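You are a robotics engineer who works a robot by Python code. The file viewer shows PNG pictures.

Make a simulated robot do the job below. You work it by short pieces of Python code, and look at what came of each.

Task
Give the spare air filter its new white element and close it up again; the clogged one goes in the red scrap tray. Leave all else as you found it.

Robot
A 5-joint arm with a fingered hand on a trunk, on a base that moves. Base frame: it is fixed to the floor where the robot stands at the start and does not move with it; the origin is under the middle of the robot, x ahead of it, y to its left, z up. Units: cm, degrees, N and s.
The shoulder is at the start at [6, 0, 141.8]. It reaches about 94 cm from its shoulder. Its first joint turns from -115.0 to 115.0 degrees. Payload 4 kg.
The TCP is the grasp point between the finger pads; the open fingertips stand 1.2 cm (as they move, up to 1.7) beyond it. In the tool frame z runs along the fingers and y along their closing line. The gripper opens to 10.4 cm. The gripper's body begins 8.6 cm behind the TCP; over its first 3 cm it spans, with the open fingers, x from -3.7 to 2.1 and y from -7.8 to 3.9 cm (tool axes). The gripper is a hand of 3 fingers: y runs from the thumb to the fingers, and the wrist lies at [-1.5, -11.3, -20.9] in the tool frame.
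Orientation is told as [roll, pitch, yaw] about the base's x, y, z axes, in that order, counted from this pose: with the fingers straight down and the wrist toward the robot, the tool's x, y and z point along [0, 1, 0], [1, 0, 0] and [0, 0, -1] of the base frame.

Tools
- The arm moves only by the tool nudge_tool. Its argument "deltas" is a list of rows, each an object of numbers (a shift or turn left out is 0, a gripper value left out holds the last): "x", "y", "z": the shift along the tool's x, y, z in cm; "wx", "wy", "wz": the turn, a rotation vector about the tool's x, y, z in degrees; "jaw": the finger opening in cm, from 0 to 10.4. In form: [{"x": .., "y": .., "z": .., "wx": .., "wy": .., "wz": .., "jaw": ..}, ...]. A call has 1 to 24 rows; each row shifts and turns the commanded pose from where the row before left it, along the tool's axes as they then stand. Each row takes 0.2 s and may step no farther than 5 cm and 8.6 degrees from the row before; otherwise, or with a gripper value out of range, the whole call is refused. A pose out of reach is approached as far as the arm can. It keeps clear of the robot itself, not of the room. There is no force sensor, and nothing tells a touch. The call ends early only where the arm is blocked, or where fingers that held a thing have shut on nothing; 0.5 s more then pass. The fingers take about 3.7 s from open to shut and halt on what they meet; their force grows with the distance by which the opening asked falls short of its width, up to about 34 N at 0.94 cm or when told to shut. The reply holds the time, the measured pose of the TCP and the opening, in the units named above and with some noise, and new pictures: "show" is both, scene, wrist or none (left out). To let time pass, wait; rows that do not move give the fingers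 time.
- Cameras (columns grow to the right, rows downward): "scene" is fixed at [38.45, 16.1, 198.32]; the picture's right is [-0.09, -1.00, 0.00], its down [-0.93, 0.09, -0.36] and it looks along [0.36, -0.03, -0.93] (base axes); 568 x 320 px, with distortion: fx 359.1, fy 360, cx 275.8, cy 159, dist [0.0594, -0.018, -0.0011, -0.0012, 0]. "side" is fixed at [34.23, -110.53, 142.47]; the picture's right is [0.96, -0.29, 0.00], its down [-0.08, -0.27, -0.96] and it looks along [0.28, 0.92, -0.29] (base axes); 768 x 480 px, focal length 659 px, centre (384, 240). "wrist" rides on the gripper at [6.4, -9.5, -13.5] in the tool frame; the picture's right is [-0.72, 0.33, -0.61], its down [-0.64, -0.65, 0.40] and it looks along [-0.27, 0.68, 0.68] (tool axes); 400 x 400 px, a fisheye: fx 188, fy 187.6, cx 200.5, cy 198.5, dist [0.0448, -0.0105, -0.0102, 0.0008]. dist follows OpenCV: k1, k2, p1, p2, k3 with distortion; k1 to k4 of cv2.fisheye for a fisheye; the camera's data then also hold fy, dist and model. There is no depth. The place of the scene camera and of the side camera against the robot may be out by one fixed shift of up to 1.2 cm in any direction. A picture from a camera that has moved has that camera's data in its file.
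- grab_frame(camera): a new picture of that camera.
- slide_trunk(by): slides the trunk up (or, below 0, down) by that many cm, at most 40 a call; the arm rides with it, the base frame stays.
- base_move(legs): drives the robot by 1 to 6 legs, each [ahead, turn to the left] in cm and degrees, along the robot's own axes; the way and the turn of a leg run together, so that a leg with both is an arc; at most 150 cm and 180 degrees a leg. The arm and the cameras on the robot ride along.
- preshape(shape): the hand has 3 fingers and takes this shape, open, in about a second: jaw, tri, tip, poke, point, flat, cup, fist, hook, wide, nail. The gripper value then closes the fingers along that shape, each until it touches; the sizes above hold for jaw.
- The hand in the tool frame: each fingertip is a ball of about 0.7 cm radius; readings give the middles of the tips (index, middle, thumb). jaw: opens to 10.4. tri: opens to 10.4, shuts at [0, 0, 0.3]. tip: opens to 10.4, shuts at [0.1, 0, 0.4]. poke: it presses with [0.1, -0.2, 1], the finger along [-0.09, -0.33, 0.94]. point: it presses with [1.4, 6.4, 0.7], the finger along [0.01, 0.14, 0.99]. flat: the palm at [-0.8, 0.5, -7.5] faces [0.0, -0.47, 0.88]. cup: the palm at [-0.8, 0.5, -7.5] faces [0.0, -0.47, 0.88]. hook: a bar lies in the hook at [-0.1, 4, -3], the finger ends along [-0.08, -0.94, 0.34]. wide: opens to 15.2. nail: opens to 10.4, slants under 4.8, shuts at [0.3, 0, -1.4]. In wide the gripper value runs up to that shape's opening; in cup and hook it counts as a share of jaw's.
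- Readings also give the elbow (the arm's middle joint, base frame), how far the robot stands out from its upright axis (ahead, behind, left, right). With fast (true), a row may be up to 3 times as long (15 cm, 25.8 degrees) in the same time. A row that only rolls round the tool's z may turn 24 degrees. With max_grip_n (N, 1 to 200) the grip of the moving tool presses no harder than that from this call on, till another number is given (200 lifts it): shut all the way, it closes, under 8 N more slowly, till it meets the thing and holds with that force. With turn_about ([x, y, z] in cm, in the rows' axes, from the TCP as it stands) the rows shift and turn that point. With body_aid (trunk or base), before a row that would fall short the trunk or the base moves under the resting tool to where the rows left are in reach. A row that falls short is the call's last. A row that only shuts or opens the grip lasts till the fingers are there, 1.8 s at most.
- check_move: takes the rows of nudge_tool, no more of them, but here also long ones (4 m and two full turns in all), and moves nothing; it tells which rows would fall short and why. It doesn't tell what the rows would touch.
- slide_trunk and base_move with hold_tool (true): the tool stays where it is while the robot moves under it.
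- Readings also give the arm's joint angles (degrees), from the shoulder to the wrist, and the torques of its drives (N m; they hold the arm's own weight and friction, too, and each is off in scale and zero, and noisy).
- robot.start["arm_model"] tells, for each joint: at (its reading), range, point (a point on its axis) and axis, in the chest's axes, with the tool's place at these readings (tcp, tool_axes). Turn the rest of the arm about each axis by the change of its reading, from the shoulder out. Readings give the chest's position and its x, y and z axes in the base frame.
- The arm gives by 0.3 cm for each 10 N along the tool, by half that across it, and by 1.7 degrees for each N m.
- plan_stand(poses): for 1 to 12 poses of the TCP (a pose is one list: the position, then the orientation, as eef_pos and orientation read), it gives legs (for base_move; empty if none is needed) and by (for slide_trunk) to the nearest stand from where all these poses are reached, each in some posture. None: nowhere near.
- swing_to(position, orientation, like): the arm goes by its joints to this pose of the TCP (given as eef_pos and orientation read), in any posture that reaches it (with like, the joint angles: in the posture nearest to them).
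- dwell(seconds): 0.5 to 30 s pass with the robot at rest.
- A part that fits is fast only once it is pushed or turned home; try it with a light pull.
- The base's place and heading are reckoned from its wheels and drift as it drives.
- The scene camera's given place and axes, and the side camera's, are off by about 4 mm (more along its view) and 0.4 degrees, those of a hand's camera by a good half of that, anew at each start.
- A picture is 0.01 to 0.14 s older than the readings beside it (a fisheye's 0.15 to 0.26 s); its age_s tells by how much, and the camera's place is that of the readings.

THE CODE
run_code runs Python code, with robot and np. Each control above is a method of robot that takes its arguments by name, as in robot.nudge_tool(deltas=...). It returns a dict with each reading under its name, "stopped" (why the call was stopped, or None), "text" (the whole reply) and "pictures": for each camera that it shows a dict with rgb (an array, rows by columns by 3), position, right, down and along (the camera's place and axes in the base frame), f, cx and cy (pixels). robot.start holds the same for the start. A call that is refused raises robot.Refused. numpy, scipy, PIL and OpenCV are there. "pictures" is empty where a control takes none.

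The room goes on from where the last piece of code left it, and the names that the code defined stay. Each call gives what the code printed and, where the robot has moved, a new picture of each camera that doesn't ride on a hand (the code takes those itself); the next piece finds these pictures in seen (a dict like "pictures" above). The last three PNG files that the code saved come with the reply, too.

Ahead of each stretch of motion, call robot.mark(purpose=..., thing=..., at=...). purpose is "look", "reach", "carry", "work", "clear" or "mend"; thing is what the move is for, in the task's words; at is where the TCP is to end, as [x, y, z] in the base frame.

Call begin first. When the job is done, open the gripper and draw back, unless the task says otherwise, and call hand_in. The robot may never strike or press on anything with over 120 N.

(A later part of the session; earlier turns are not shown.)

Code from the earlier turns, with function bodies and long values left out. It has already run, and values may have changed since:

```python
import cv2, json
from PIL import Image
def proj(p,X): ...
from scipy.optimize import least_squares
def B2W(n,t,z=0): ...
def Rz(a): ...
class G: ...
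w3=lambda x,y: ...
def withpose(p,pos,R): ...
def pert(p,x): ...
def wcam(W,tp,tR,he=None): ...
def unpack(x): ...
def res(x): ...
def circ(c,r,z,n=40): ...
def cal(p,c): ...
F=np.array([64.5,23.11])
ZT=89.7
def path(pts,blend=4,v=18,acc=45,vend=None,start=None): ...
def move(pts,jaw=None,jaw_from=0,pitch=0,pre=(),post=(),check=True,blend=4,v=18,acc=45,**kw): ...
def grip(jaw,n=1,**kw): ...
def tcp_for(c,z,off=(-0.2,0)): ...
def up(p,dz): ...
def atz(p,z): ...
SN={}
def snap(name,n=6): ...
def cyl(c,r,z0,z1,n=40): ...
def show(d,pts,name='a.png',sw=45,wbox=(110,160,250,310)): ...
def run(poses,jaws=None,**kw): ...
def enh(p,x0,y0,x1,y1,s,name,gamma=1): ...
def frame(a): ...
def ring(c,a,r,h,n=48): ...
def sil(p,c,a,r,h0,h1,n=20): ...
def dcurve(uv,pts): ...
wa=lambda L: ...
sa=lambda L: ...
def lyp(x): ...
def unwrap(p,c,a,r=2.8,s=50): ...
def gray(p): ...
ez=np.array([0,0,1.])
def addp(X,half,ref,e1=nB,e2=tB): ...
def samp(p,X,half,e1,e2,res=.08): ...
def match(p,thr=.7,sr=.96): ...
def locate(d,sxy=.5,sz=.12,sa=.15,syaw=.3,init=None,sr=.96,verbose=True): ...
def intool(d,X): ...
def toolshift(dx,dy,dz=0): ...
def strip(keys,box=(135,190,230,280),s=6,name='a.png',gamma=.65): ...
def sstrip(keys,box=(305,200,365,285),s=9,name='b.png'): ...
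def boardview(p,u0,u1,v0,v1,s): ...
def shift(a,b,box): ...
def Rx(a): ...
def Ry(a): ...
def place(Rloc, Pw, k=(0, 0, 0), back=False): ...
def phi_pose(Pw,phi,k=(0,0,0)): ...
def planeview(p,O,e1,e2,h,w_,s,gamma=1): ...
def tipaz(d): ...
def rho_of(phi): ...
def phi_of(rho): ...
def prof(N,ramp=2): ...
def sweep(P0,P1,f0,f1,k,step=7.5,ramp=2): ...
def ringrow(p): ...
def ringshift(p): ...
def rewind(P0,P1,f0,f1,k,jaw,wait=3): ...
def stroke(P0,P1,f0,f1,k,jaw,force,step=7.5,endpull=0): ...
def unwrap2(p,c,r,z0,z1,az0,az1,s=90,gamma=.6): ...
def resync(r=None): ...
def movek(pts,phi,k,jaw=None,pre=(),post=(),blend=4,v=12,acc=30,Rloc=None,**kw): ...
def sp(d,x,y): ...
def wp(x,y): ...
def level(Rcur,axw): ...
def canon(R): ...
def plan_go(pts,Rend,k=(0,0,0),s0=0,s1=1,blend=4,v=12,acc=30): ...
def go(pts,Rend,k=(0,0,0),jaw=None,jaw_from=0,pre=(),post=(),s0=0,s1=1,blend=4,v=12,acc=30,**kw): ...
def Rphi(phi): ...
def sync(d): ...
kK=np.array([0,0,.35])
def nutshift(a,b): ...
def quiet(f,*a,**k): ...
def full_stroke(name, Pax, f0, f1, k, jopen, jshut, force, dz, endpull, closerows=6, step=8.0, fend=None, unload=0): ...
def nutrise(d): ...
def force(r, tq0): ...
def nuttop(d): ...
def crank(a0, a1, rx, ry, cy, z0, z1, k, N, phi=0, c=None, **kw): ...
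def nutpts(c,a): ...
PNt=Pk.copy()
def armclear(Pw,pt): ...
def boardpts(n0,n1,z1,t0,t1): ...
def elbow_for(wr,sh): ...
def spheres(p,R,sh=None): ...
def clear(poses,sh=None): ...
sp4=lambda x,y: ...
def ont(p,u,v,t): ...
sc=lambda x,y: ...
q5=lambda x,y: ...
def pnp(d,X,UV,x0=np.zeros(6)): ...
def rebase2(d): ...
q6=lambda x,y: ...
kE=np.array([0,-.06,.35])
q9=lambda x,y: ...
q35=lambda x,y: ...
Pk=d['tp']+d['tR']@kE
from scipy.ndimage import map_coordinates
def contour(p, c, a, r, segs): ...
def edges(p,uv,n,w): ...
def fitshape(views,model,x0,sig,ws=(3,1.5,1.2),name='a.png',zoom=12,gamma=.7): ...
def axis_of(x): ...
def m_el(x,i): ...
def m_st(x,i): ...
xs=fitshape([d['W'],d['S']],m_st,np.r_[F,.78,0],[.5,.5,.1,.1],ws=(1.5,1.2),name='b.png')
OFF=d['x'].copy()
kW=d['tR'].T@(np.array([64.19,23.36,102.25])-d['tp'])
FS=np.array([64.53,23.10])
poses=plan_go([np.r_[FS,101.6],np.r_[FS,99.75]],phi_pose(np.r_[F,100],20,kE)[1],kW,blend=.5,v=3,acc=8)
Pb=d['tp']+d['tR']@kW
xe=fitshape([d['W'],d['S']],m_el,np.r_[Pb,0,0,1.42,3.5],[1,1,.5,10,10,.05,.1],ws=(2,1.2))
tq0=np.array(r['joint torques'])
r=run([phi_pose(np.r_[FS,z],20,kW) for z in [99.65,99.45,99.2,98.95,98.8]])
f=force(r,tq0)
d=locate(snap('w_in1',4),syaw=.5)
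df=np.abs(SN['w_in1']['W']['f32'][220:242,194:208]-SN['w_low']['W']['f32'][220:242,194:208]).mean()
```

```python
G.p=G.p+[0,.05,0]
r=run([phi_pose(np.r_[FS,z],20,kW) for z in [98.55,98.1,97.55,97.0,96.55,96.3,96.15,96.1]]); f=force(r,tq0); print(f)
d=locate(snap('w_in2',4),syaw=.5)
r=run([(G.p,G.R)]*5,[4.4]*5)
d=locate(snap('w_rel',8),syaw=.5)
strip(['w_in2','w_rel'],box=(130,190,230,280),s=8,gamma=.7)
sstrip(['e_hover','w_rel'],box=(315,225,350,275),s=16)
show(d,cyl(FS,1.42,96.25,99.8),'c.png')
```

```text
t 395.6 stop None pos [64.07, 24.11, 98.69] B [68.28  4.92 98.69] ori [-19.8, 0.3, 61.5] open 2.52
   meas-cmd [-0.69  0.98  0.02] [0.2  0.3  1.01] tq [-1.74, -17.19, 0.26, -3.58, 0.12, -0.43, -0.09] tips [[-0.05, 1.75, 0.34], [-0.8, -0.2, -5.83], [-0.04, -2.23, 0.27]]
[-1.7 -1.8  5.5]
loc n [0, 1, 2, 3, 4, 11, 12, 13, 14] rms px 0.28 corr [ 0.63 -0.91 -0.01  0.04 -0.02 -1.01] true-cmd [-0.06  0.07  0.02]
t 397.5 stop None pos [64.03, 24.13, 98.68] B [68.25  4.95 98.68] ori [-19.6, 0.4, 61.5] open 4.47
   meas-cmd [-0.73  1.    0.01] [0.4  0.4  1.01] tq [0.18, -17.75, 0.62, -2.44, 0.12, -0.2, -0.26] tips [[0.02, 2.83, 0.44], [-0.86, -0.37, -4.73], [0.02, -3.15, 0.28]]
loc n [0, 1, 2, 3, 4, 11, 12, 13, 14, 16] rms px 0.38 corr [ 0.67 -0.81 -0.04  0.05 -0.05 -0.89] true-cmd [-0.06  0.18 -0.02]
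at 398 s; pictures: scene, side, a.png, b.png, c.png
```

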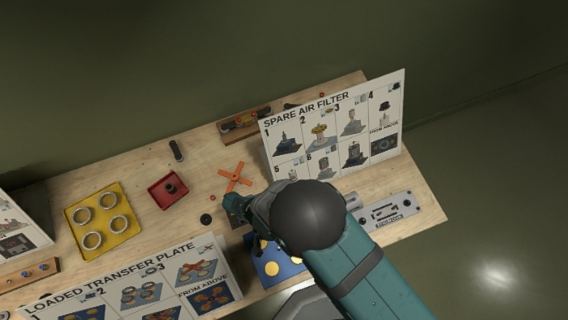

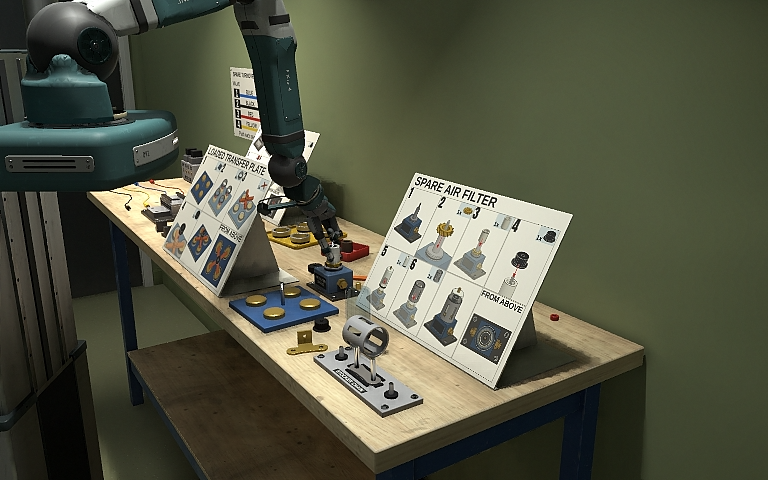

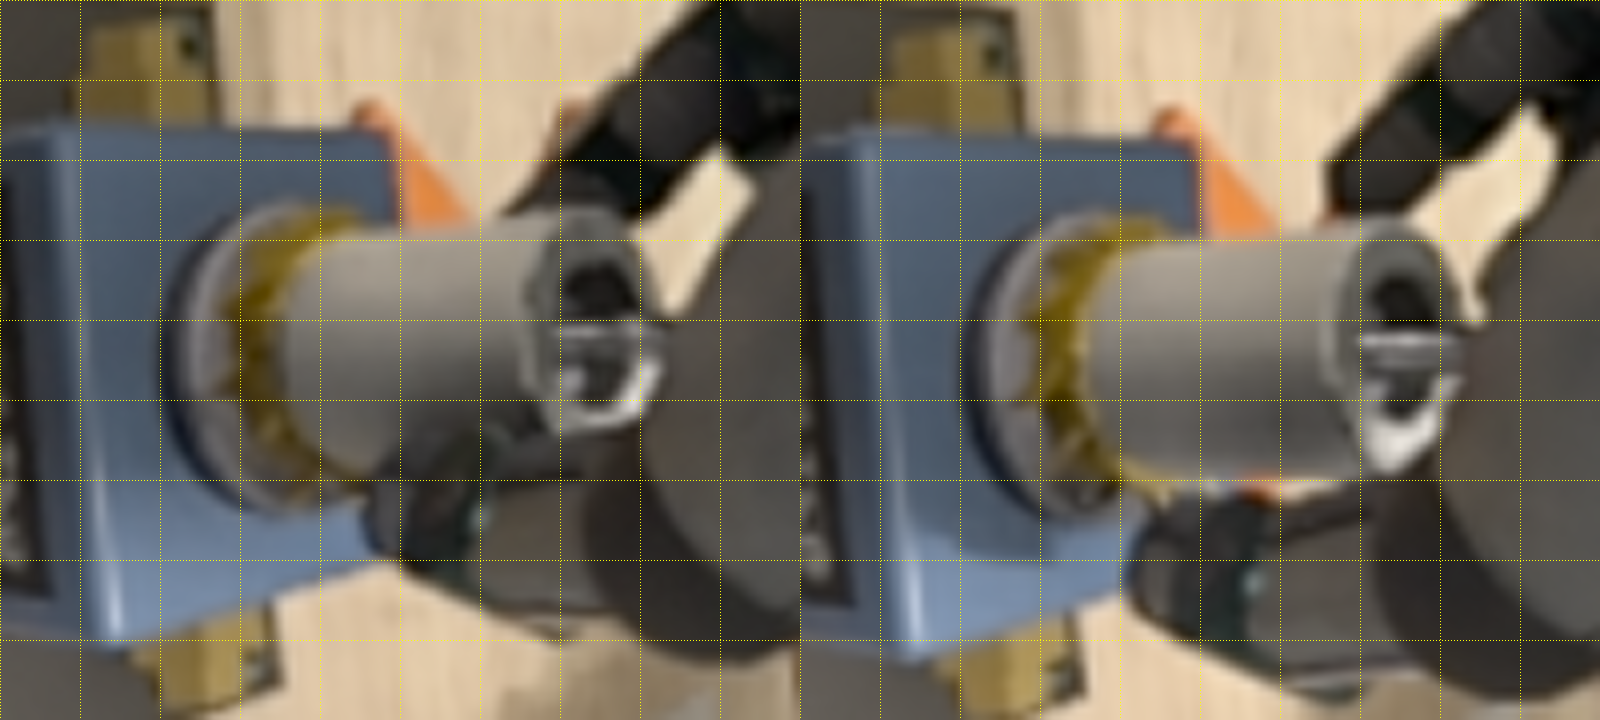

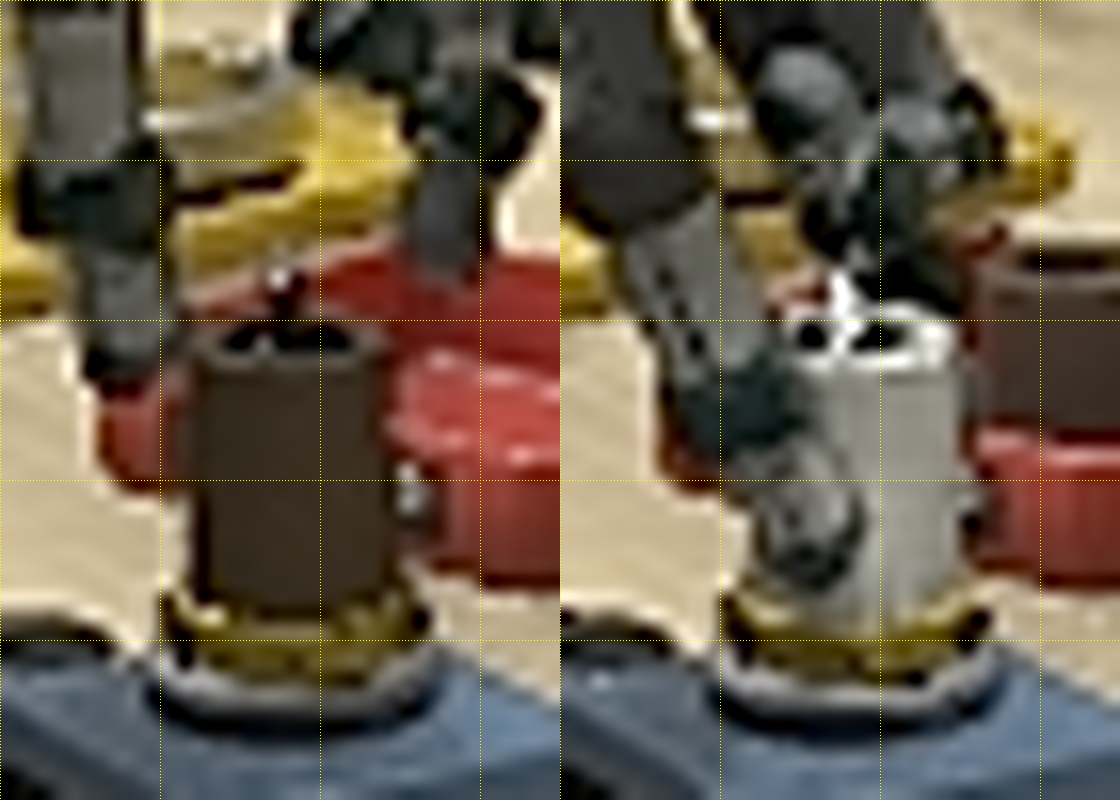

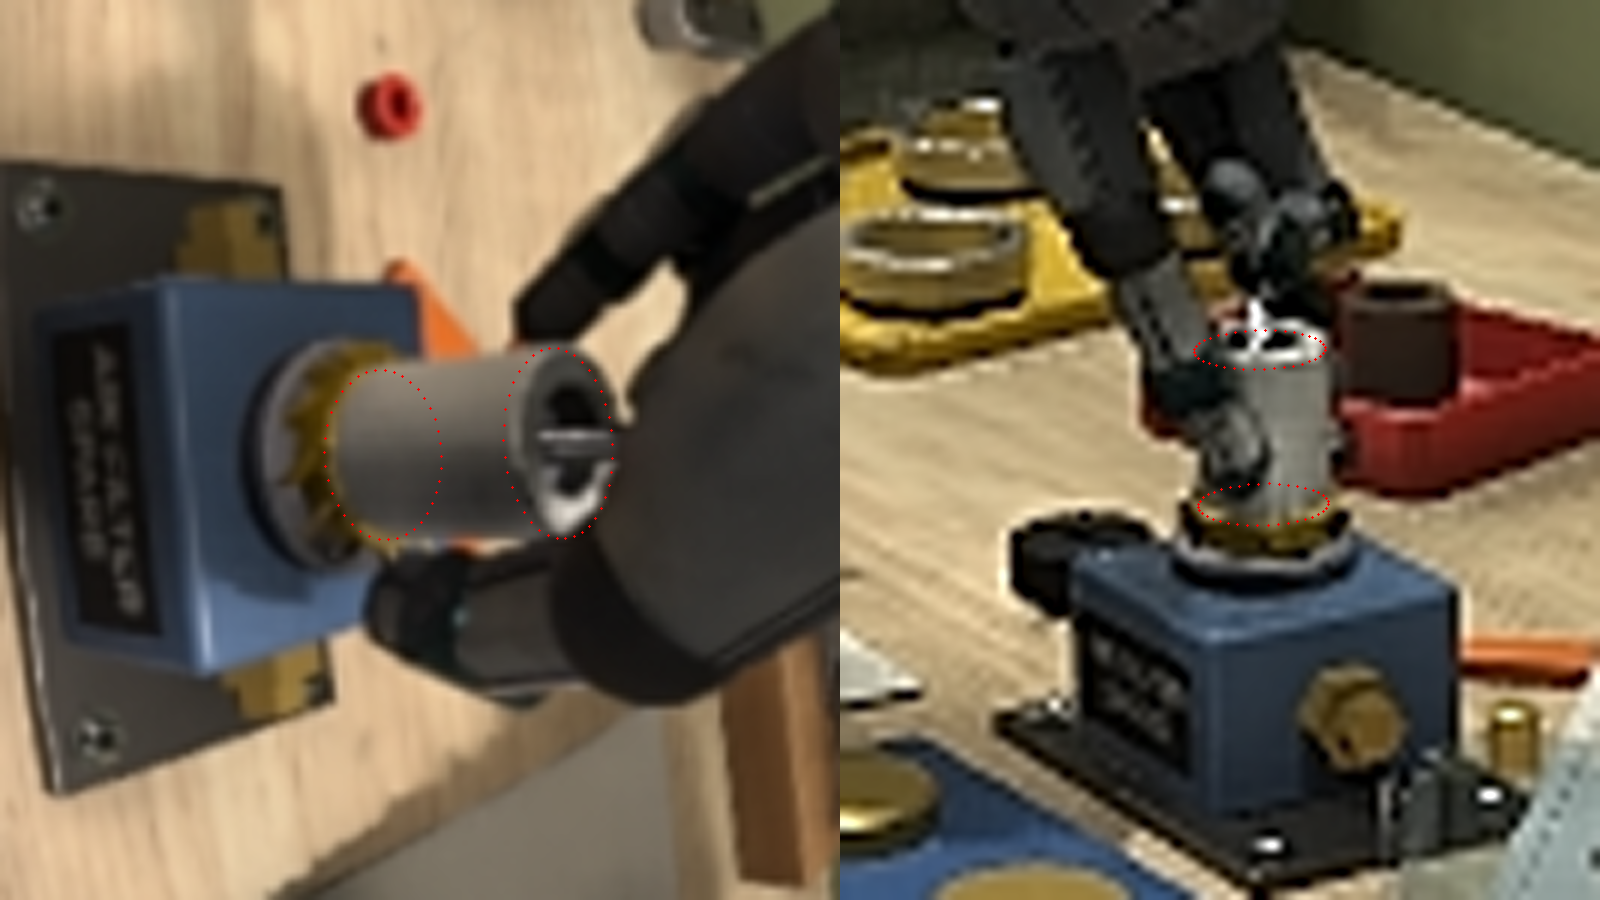

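```python
def m_nut(x,i):
    c=x[:3]; a=axis_of(x[3:5]); return (c,a,1.25,[[('C',x[5],x[6],100,260,10),('C',0,x[7],-85,85,14)],[('C',0,x[7],-80,80,8),('R',.7,1.3,3)]][i])
xn=fitshape([SN['w_back']['W'],d['S']],m_nut,np.r_[PNt[:2],ZT,0,0,1.6,1.25,1.68],[.5,.5,.15,.01,.01,.15,.05,.05],ws=(2,1.2),name='b.png'); print(xn.round(2),PNt)
sync(d); Pk=G.p+G.R@kK; PN2=np.r_[xn[:2],ZT]
robot.mark(purpose='reach',thing='baffle nut of the spare air filter',at=up(PN2,1.5).tolist())
pts=[atz(Pk,105),B2W(59,-9,103),up(PN2,8),up(PN2,3.0)]
poses=plan_go(pts,phi_pose(PN2,40,kK)[1],kK,s0=.2,s1=.9,blend=[2.5,5,3],v=14,acc=30); print(len(poses),clear(poses))
r=go(pts,phi_pose(PN2,40,kK)[1],kK,s0=.2,s1=.9,blend=[2.5,5,3],v=14,acc=30,post=[None],max_grip_n=20)
d=locate(snap('k2_hover',8),syaw=.5); Pk=d['tp']+d['tR']@kK; print(Pk)
show(d,np.vstack([circ(PN2,1.25,ZT+1.6),circ(PN2,1.68,ZT)]),'a.png')
```

```text
[57.65  3.62 89.88  0.    0.    1.6   1.29  1.7 ] [57.68357704  3.68580999 90.80608117]
15 [(('b2', 'palm'), (5.0, 2)), (('b2', 'cam'), (5.7, 0)), (('b2', 'neck'), (6.5, 1)), (('b2', 'mount'), (7.1, 0))]
t 401.4 stop None pos [57.26, 4.34, 93.1] B [ 56.13 -12.1   93.1 ] ori [-39.9, -0.1, 62.0] open 4.47
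   meas-cmd [-0.2   0.61  0.13] [ 0.1  -0.1   0.93] tq [-1.0, -15.47, 0.45, 0.98, 0.11, -0.82, -0.17] tips [[0.02, 2.83, 0.44], [-0.86, -0.37, -4.73], [0.02, -3.15, 0.28]]
loc n [2, 19] rms px 0.04 corr [ 0.02 -0.62 -0.09 -0.01  0.01 -1.09] true-cmd [-0.17 -0.01  0.04]
[57.47988952  3.61214624 92.73885797]
at 401 s; pictures: scene, side, b.png, a.png
```

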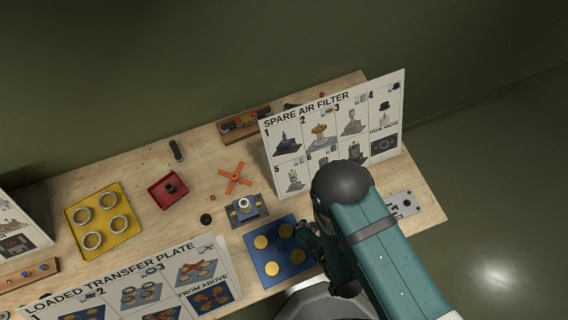

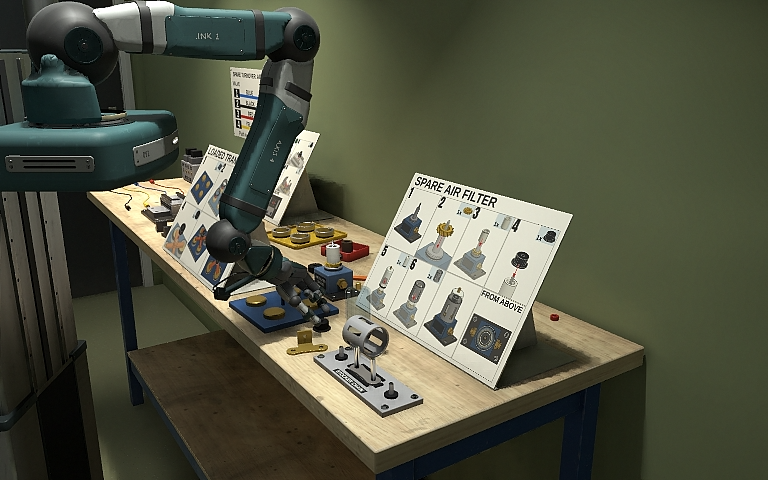

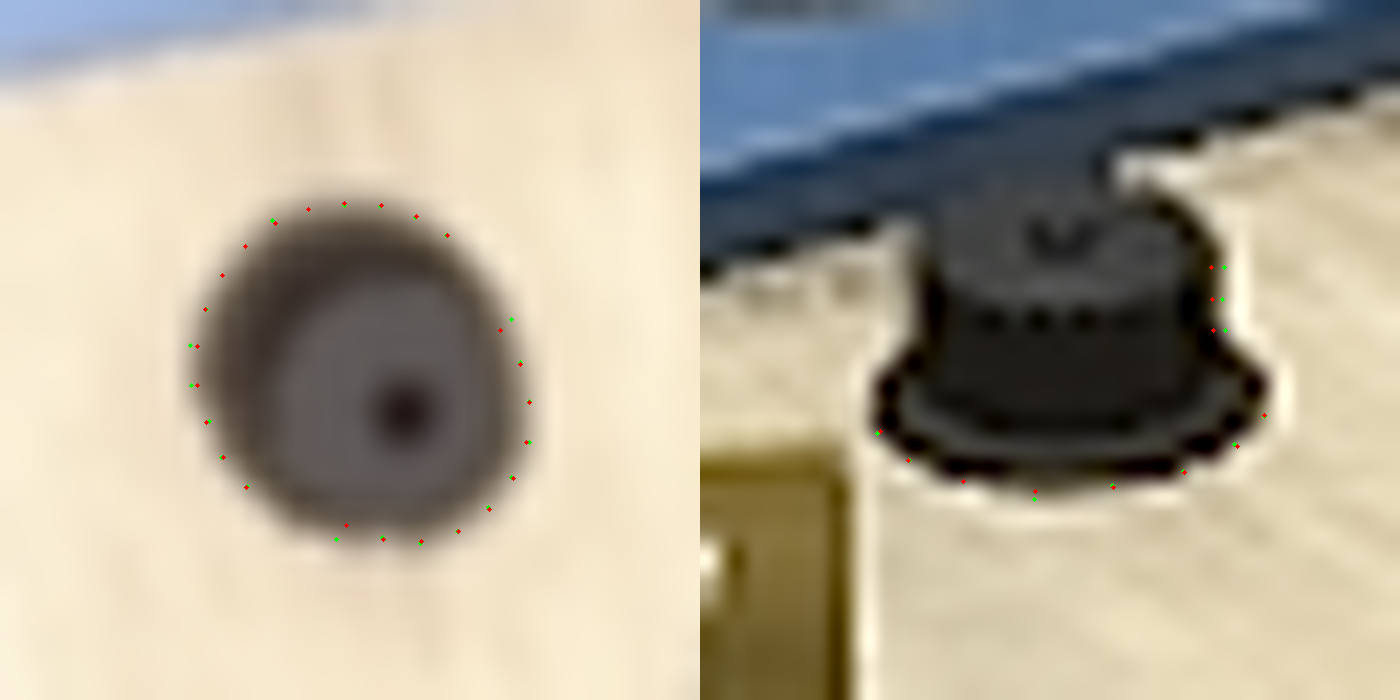

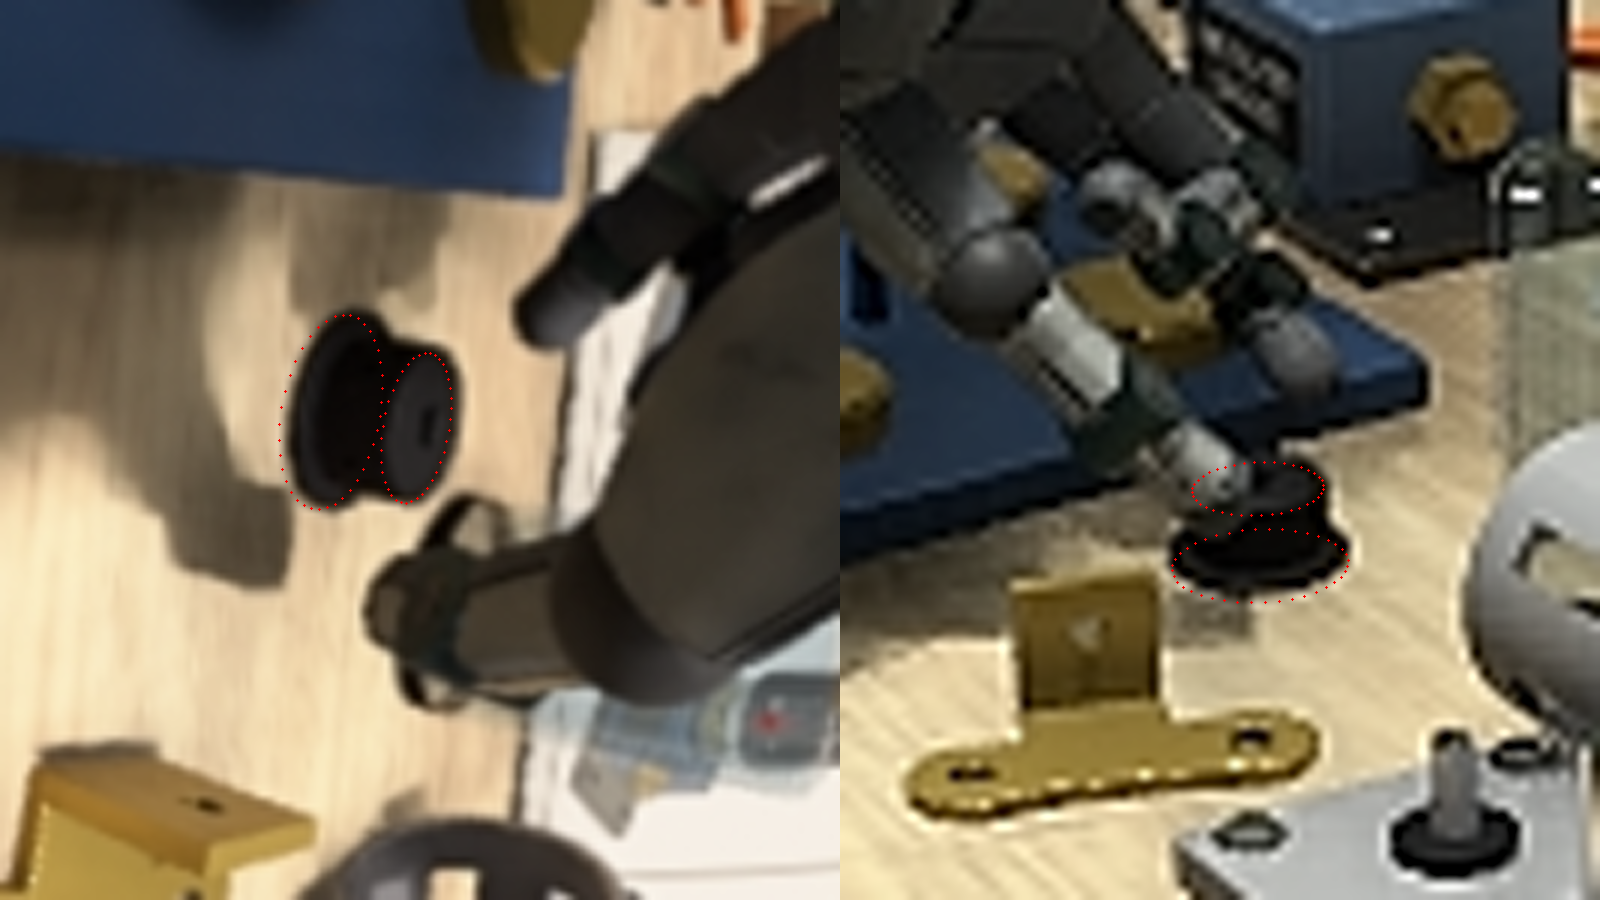

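```python
def m_nutW(x,i):
    c=x[:3]; a=axis_of(x[3:5]); return (c,a,1.28,[[('C',1.6,1.28,95,265,12),('C',0,1.7,-88,88,16),('L',.9,1.5,3),('R',.9,1.5,3)],[('C',0,1.7,-80,80,8),('R',.7,1.3,3)]][i])
xn=fitshape([d['W'],d['S']],m_nutW,np.r_[PN2[:2],89.88,0,0],[.5,.5,.05,.01,.01],ws=(2,1.2),name='b.png'); print(xn.round(2))
sync(d); Pg=np.r_[xn[:2],xn[2]+1.1]
poses=plan_go([up(Pg,1.0),Pg],phi_pose(PN2,40,kK)[1],kK,blend=.5,v=3,acc=8)
r=run(poses+poses[-1:],[3.9]*(len(poses)+1))
d=locate(snap('k2_down',6),init=d['x'],syaw=.5); Pk=d['tp']+d['tR']@kK
def m_nutG(x,i):
    c=x[:3]; a=axis_of(x[3:5]); return (c,a,1.28,[[('C',1.6,1.28,135,235,10),('C',0,1.7,-120,45,18),('C',1.6,1.28,-60,30,8)],[('C',0,1.7,0,80,5),('R',.7,1.3,3)]][i])
xn=fitshape([d['W'],d['S']],m_nutG,xn,[.5,.5,.05,.01,.01],ws=(2,1.2),name='a.png'); print(xn.round(2),Pk-xn[:3])
```

```text
[57.6   3.68 89.88 -0.   -0.  ]
t 402.9 stop None pos [57.28, 4.53, 91.23] B [ 56.21 -11.92  91.23] ori [-40.4, -0.2, 62.2] open 4.02
   meas-cmd [-0.12  0.74 -0.02] [-0.4  -0.2   1.02] tq [-0.84, -15.48, 0.32, 1.08, 0.14, -0.8, -0.23] tips [[0.15, 2.65, 0.4], [-0.86, -0.37, -4.73], [-0.04, -2.7, 0.24]]
loc n [19] rms px 0.0 corr [ 0.16 -0.69 -0.08 -0.02  0.02 -1.07] true-cmd [ 0.04  0.05 -0.09]
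[57.62  3.68 89.86 -0.   -0.  ] [0.01647925 0.05739614 1.02341521]
at 403 s; pictures: scene, side, b.png, a.png
```

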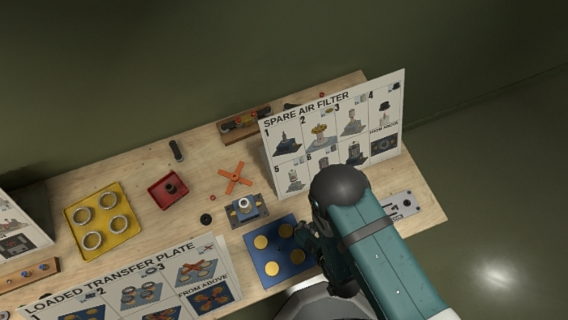

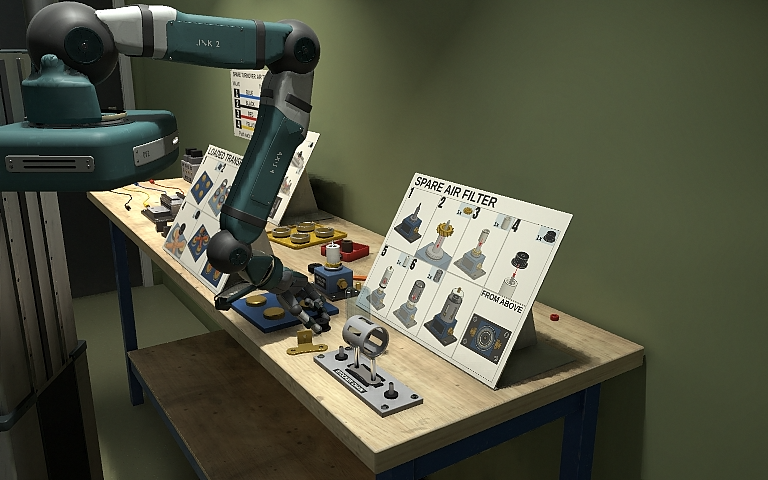

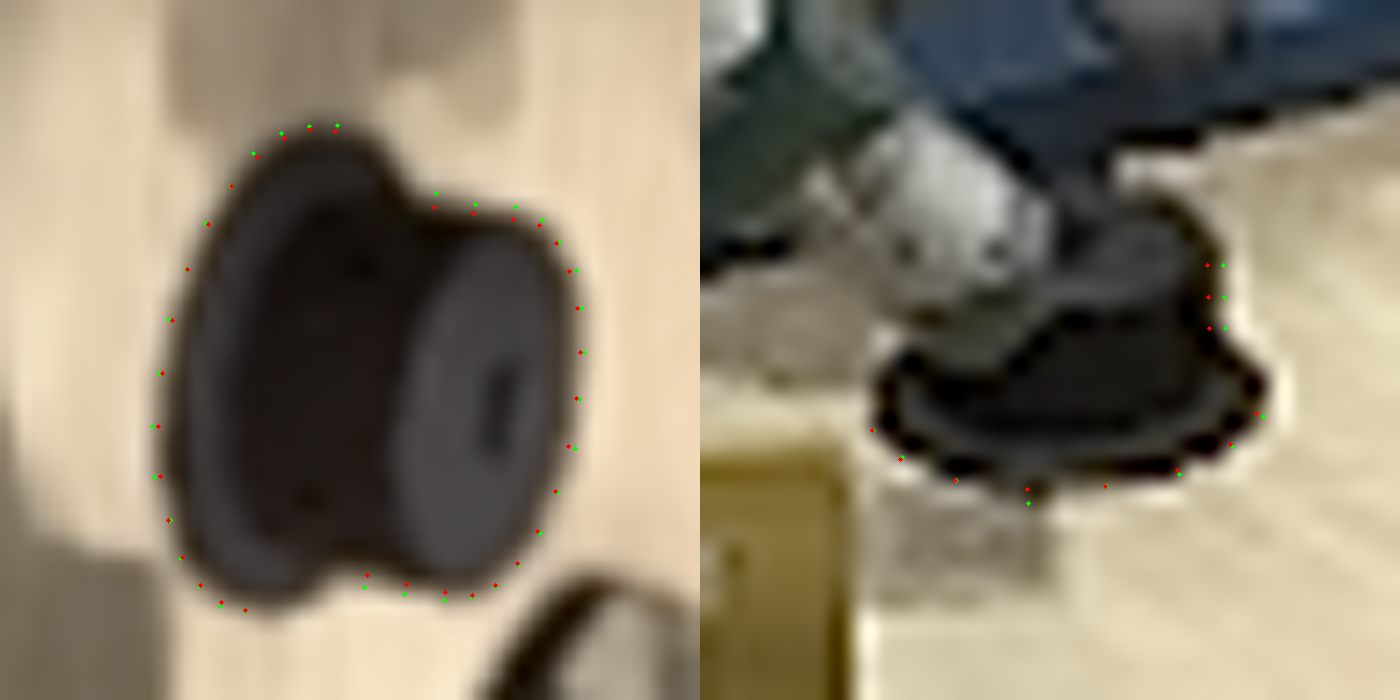

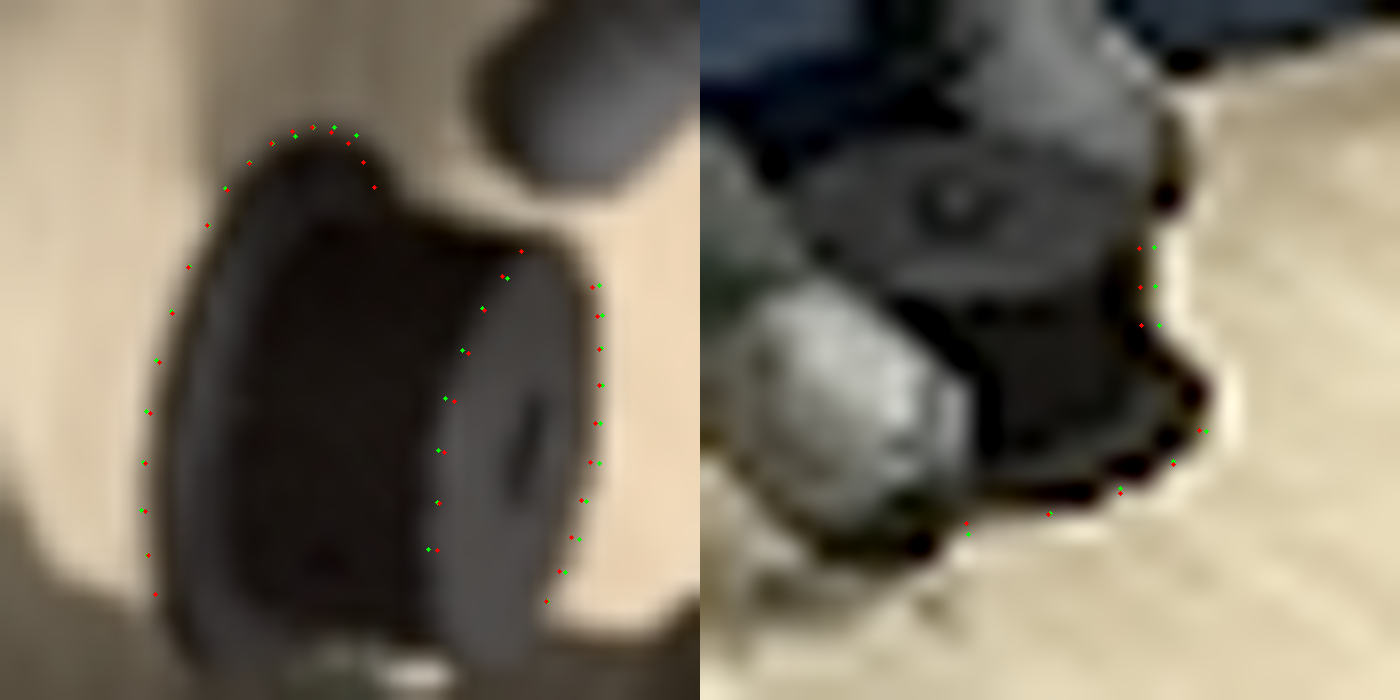

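```python
sync(d); Pg=np.r_[xn[:2],xn[2]+1.08]
r=run([phi_pose(Pg,40,kK)]*9,[1.7]*9,max_grip_n=6)
d=snap('k2_grip',4); assert 2.05<r['opening']<2.9
robot.mark(purpose='carry',thing='baffle nut of the spare air filter',at=[F[0],F[1],101.7])
pts=[up(Pg,8),B2W(60,-8,104.8),np.r_[FS,105],np.r_[FS,103.0]]
poses=plan_go(pts,phi_pose(PN2,40,kK)[1],kK,blend=[4,5,(4,1.5)],v=10,acc=18); print(len(poses),clear(poses))
r=go(pts,phi_pose(PN2,40,kK)[1],kK,blend=[4,5,(4,1.5)],v=10,acc=18,post=[None])
d=locate(snap('k2_over',10),syaw=.5); Pk=d['tp']+d['tR']@kK; print(Pk)
strip(['k2_down','k2_grip','k2_over'],box=(135,190,225,280),s=6,name='b.png')
def m_nutG(x,i):
    c=x[:3]; a=axis_of(x[3:5]); return (c,a,1.35,[[('C',1.6,1.35,135,225,10),('C',0,1.72,-110,40,18),('C',1.6,1.35,-60,30,8)],[('C',0,1.72,-80,80,8),('R',.7,1.3,3),('C',.2,1.72,85,100,2),('C',.2,1.72,-100,-85,2)]][i])
xn=fitshape([d['W'],d['S']],m_nutG,np.r_[Pk+[0,0,-1.08],0,0],[.5,.5,.3,8,8],ws=(2,1.2),name='a.png'); print(xn.round(2),Pk-xn[:3])
show(d,np.vstack([circ(xn,1.72,xn[2]),cyl(FS,.3,99.8,101.15,12)]),'c.png')
```

```text
t 404.7 stop None pos [57.2, 4.55, 91.37] B [ 56.14 -11.88  91.37] ori [-40.0, 0.0, 62.2] open 2.3
   meas-cmd [-0.22  0.77  0.16] [-0.    0.    1.03] tq [-0.53, -15.97, 0.45, 1.28, 0.18, -0.77, -0.25] tips [[0.12, 1.9, 0.4], [-0.9, -0.44, -5.83], [-0.05, -1.97, 0.34]]
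19 [(('b2', 'palm'), (3.6, 17)), (('b2', 'kn'), (5.9, 15)), (('b2', 'neck'), (7.2, 18)), (('b1', 'fi'), (8.4, 0))]
t 408.9 stop None pos [63.79, 23.96, 103.39] B [ 67.97   4.86 103.39] ori [-40.2, 0.2, 79.6] open 2.51
   meas-cmd [-0.52  0.81  0.12] [-0.2   0.2   1.15] tq [-1.02, -18.24, 0.45, -2.91, 0.13, -0.79, -0.19] tips [[-0.03, 1.9, 0.41], [-0.98, -0.16, -5.88], [0.17, -1.78, 0.28]]
loc n [0, 1, 2, 3, 4, 11, 12, 13, 14] rms px 0.31 corr [ 0.73 -0.88 -0.14  0.03 -0.04 -1.25] true-cmd [ 0.21 -0.07 -0.02]
[ 64.74226586  23.0290587  102.98064561]
[ 64.63  23.22 101.9   -0.12  -3.4 ] [ 0.11198984 -0.18939747  1.08019124]
at 409 s; pictures: scene, side, b.png, a.png, c.png
```

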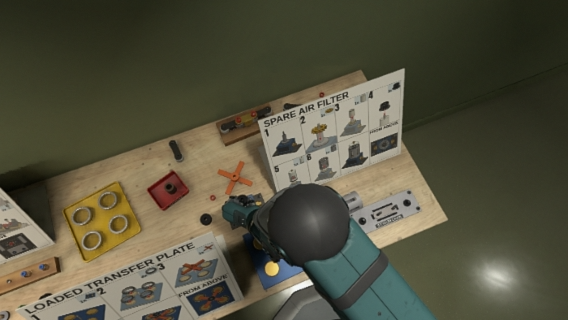

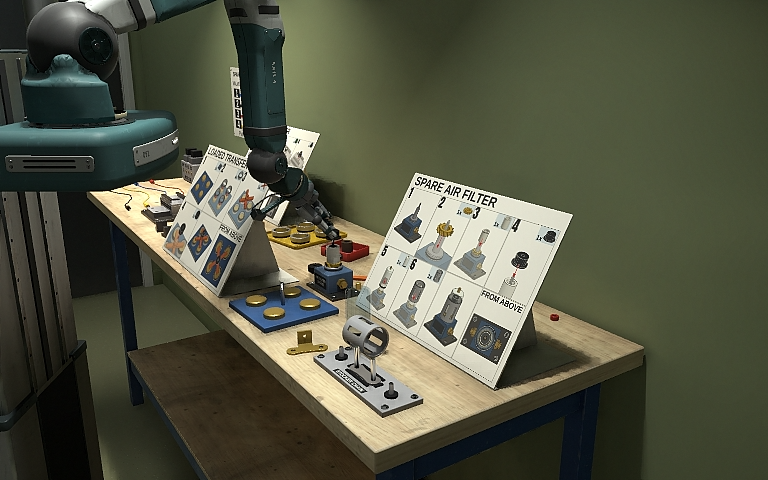

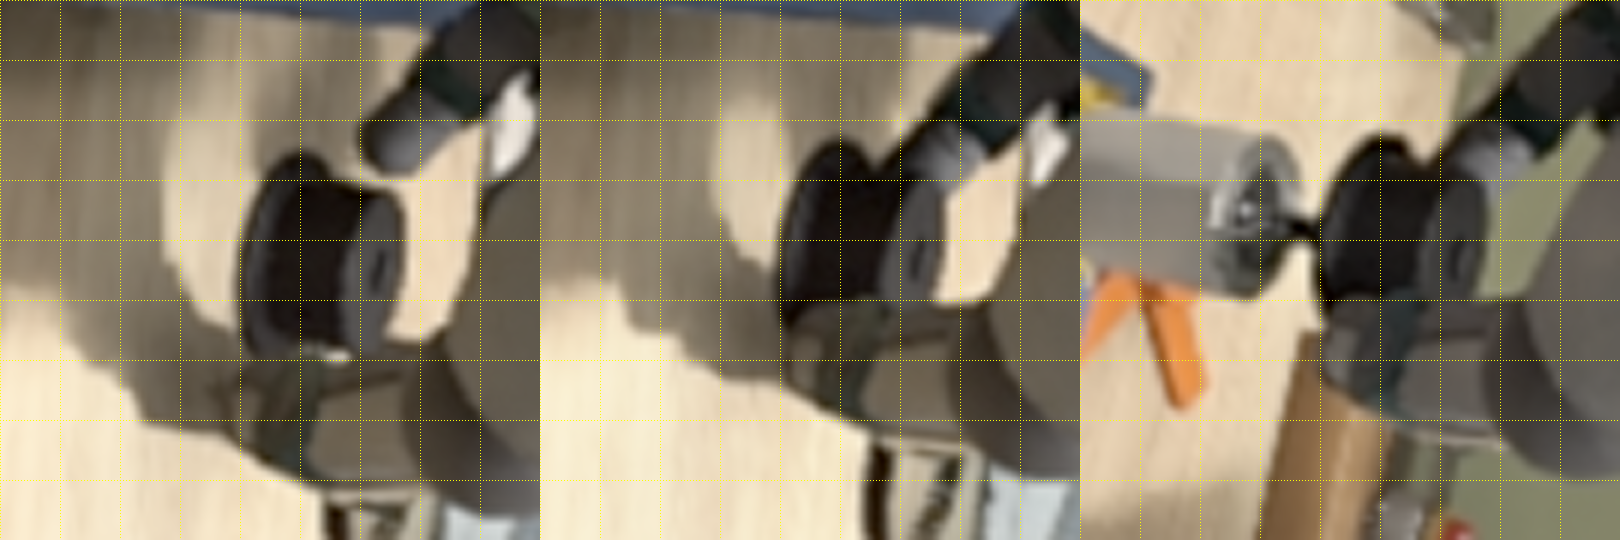

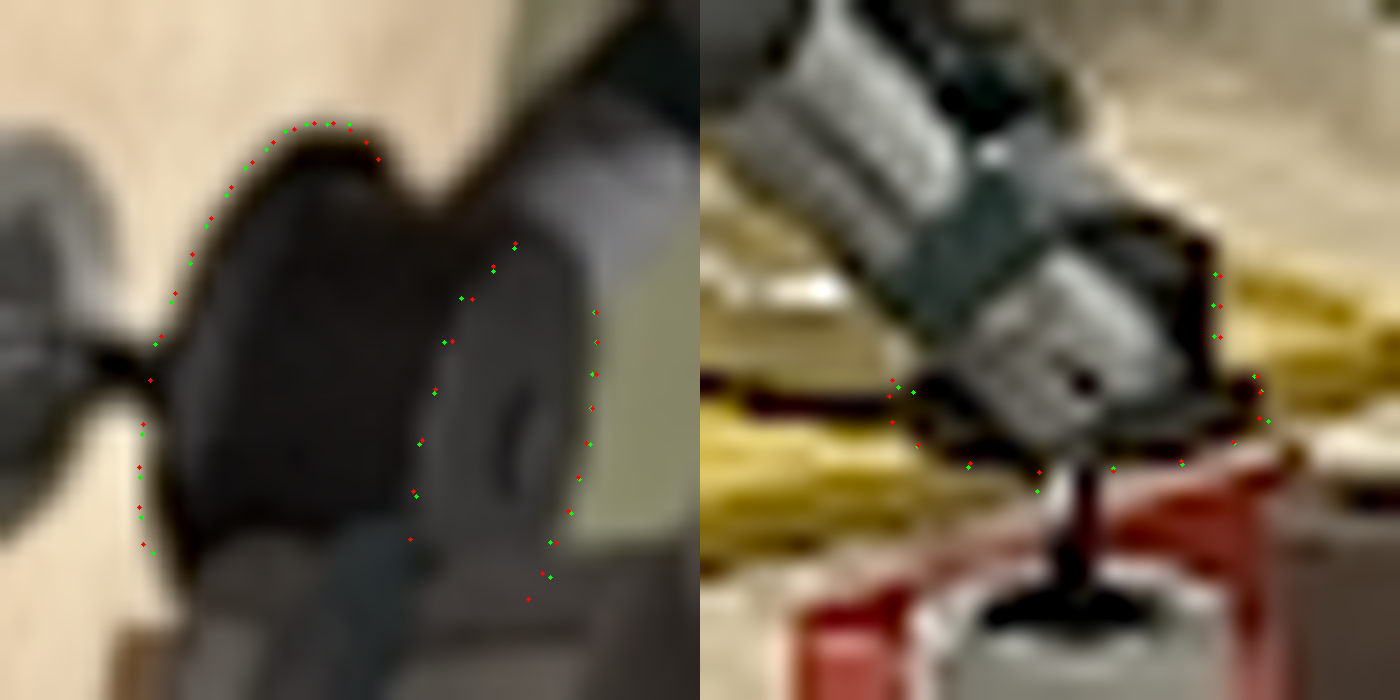

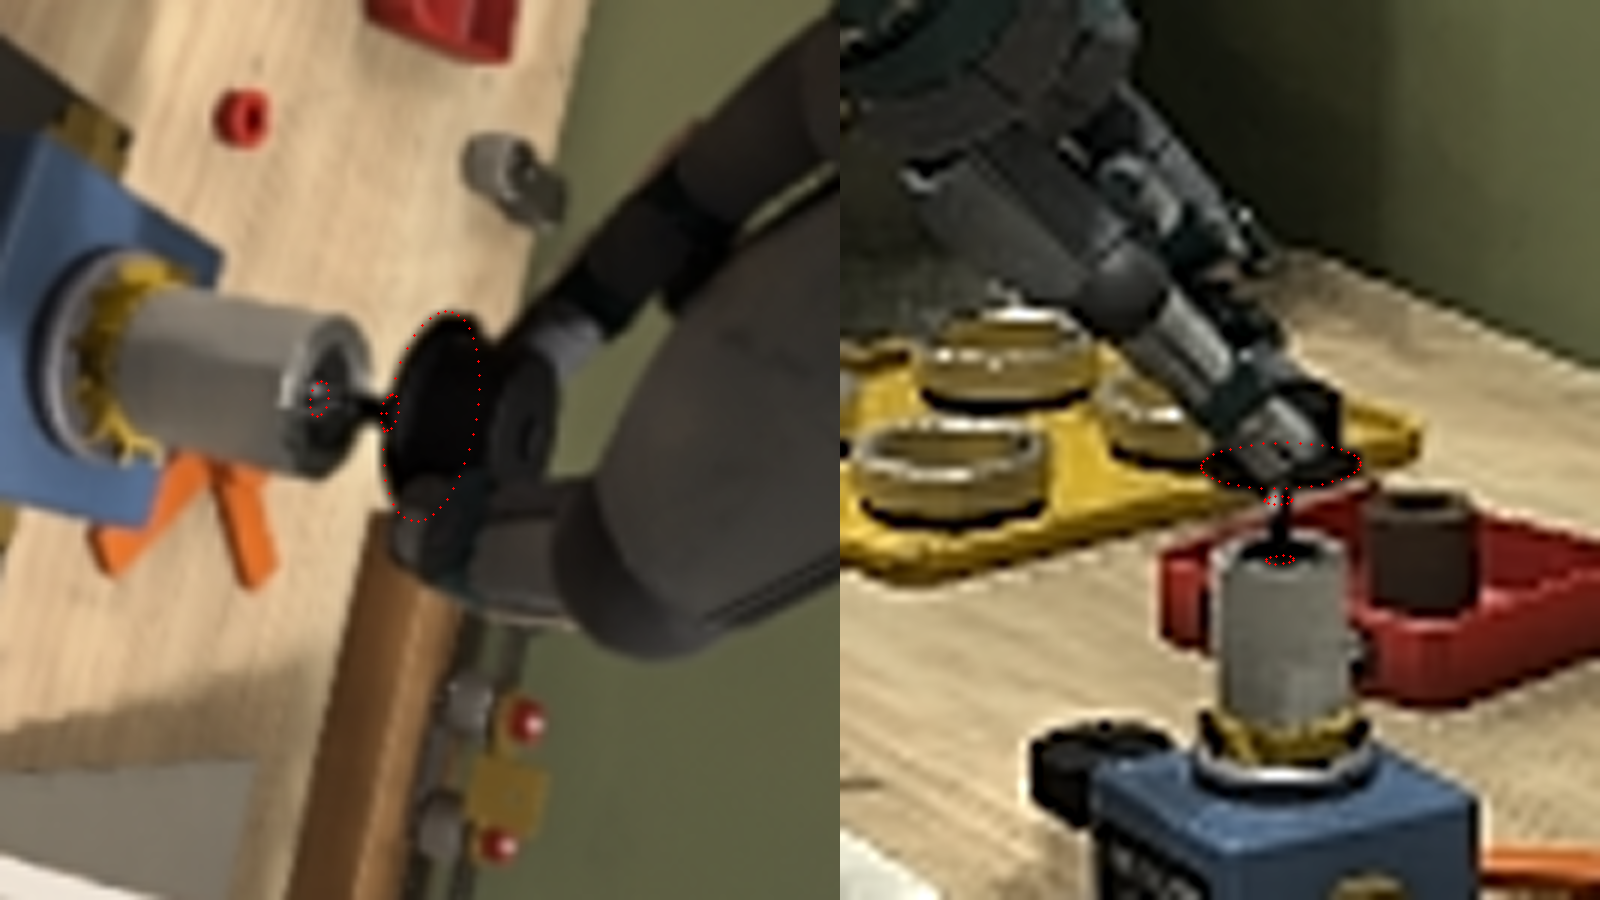

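```python
sync(d); OFF=d['x'].copy(); OFF[2:5]=0; OFF[5]=-1.1
kN=d['tR'].T@(xn[:3]-d['tp']); aN=d['tR'].T@axis_of(xn[3:5]); RN=level(d['tR'],axis_of(xn[3:5]))
FS=np.array([64.54,23.12])
poses=plan_go([np.r_[FS,101.3]],RN,kN,v=2,acc=5)
r=run(poses+poses[-1:]); tq0=np.array(r['joint torques'])
d=locate(snap('k2_low',8),syaw=.5); Pb=d['tp']+d['tR']@kN; print(Pb,d['tR']@aN)
xn=fitshape([d['W'],d['S']],m_nutG,np.r_[Pb,0,0],[.5,.5,.3,8,8],ws=(1.5,1.2),name='a.png'); print(xn.round(2))
```

```text
t 410.8 stop None pos [63.75, 23.92, 102.67] B [ 67.92   4.83 102.67] ori [-40.6, 3.6, 81.8] open 2.24
   meas-cmd [-0.69  0.87  0.02] [0.21 0.08 0.94] tq [-0.6, -18.56, 0.36, -2.51, 0.17, -0.92, -0.21] tips [[-0.03, 1.9, 0.41], [-0.98, -0.16, -5.88], [0.14, -1.89, 0.27]]
loc n [0, 1, 2, 3, 4, 11, 12, 13, 14] rms px 0.35 corr [ 0.67 -0.84 -0.17  0.05 -0.05 -1.17] true-cmd [-0.02  0.03 -0.15]
[ 64.52084315  23.14851903 101.15024204] [ 0.00288514 -0.00006061  0.99999584]
[ 64.57  23.14 101.16   1.21  -0.92]
at 411 s; pictures: scene, side, a.png
```

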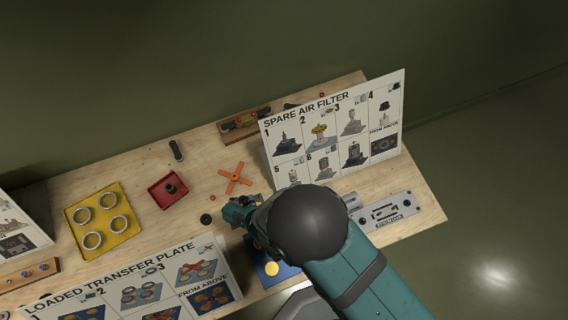

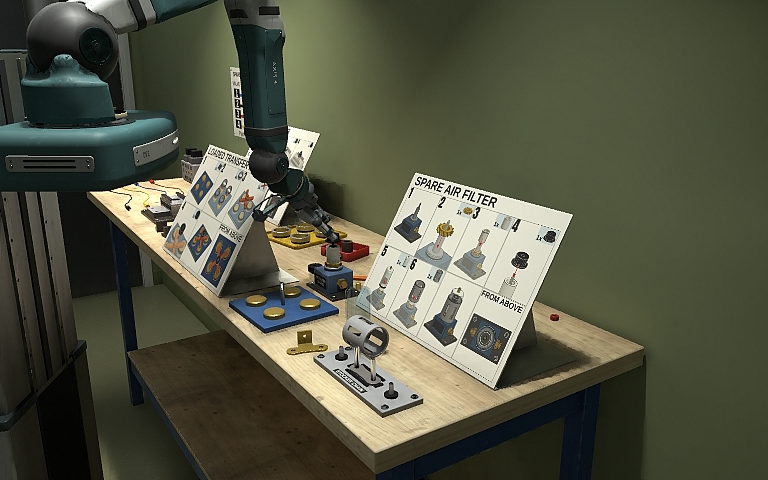

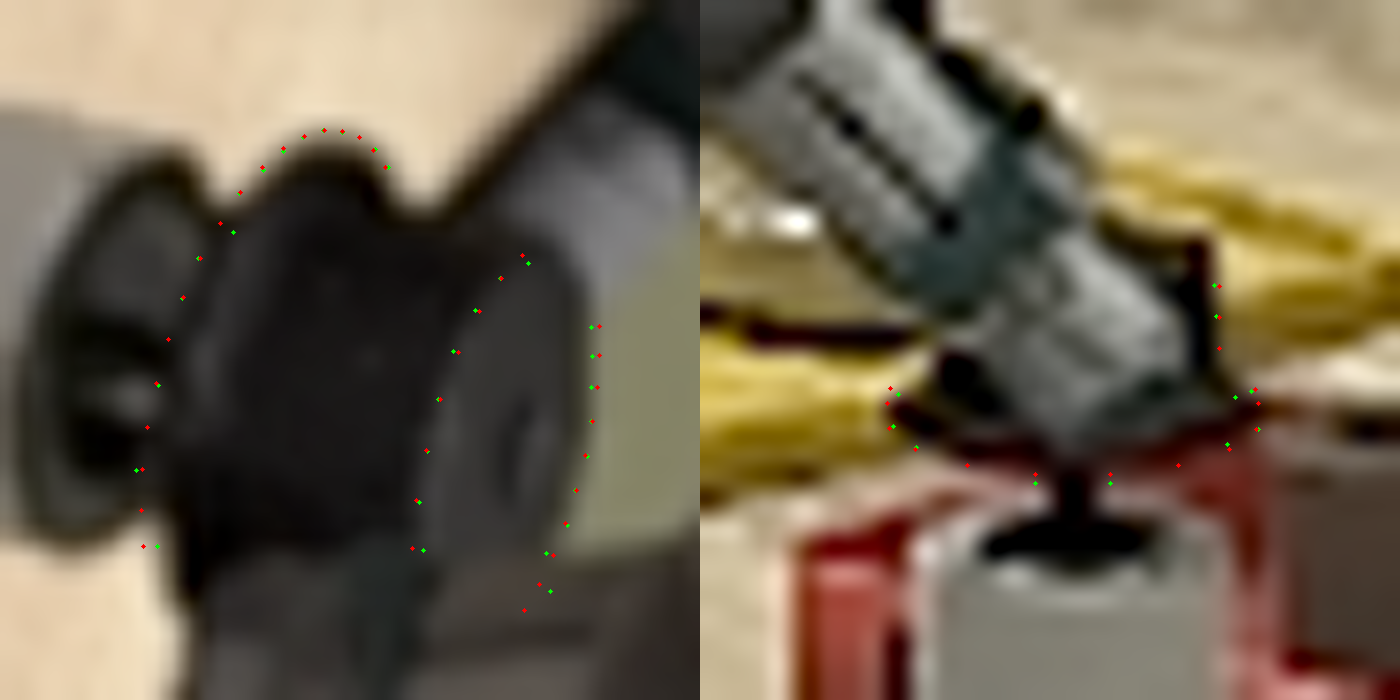

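```python
sync(d)
robot.mark(purpose='work',thing='baffle nut of the spare air filter',at=[F[0],F[1],101.3])
r=run([place(RN,np.r_[FS,z],kN) for z in [101.1,100.95,100.8,100.7]]); f=force(r,tq0); print(f)
d=locate(snap('k2_in1',4),syaw=.5); print(d['tp']+d['tR']@kN)
if f[2]<3.5:
    r=run([place(RN,np.r_[FS,z],kN) for z in [100.6,100.4,100.2,100.1]]); f=force(r,tq0); print(f)
    d=locate(snap('k2_in2',6),syaw=.5); print(d['tp']+d['tR']@kN)
strip([k for k in ['k2_low','k2_in1','k2_in2'] if k in SN],box=(135,190,225,280),s=6,name='a.png')
sstrip([k for k in ['k_tip','k_s1175o','n_now','k2_in1','k2_in2'] if k in SN],box=(318,225,348,265),s=11)
```

```text
t 412.1 stop None pos [63.8, 23.81, 102.27] B [ 67.94   4.71 102.27] ori [-41.0, 3.5, 81.9] open 2.26
   meas-cmd [-0.64  0.76  0.22] [-0.19 -0.02  1.04] tq [-0.32, -17.92, 0.38, -2.57, 0.14, -0.94, -0.25] tips [[-0.03, 1.9, 0.41], [-0.98, -0.16, -5.88], [0.15, -1.82, 0.34]]
[ 0.6 -1.   1.3]
loc n [0, 1, 2, 3, 4, 11, 12, 13, 14] rms px 0.36 corr [ 0.61 -0.8  -0.11  0.03 -0.04 -1.09] true-cmd [-0.03 -0.04  0.11]
[ 64.51516023  23.08039845 100.80797475]
t 413.4 stop None pos [63.67, 23.96, 101.8] B [ 67.85   4.89 101.8 ] ori [-40.8, 3.4, 82.0] open 2.36
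   meas-cmd [-0.77  0.91  0.35] [ 0.01 -0.12  1.14] tq [-0.63, -17.41, 0.53, -2.31, 0.14, -0.48, -0.21] tips [[-0.03, 1.9, 0.41], [-0.91, -0.32, -5.72], [0.01, -1.88, 0.26]]
[-0.  -0.6  3.1]
loc n [0, 1, 2, 4, 11, 12, 13, 14] rms px 0.38 corr [ 0.72 -0.91 -0.18  0.05 -0.08 -1.2 ] true-cmd [-0.05 -0.    0.17]
[ 64.49526434  23.1200438  100.27135211]
at 413 s; pictures: scene, side, a.png, b.png
```

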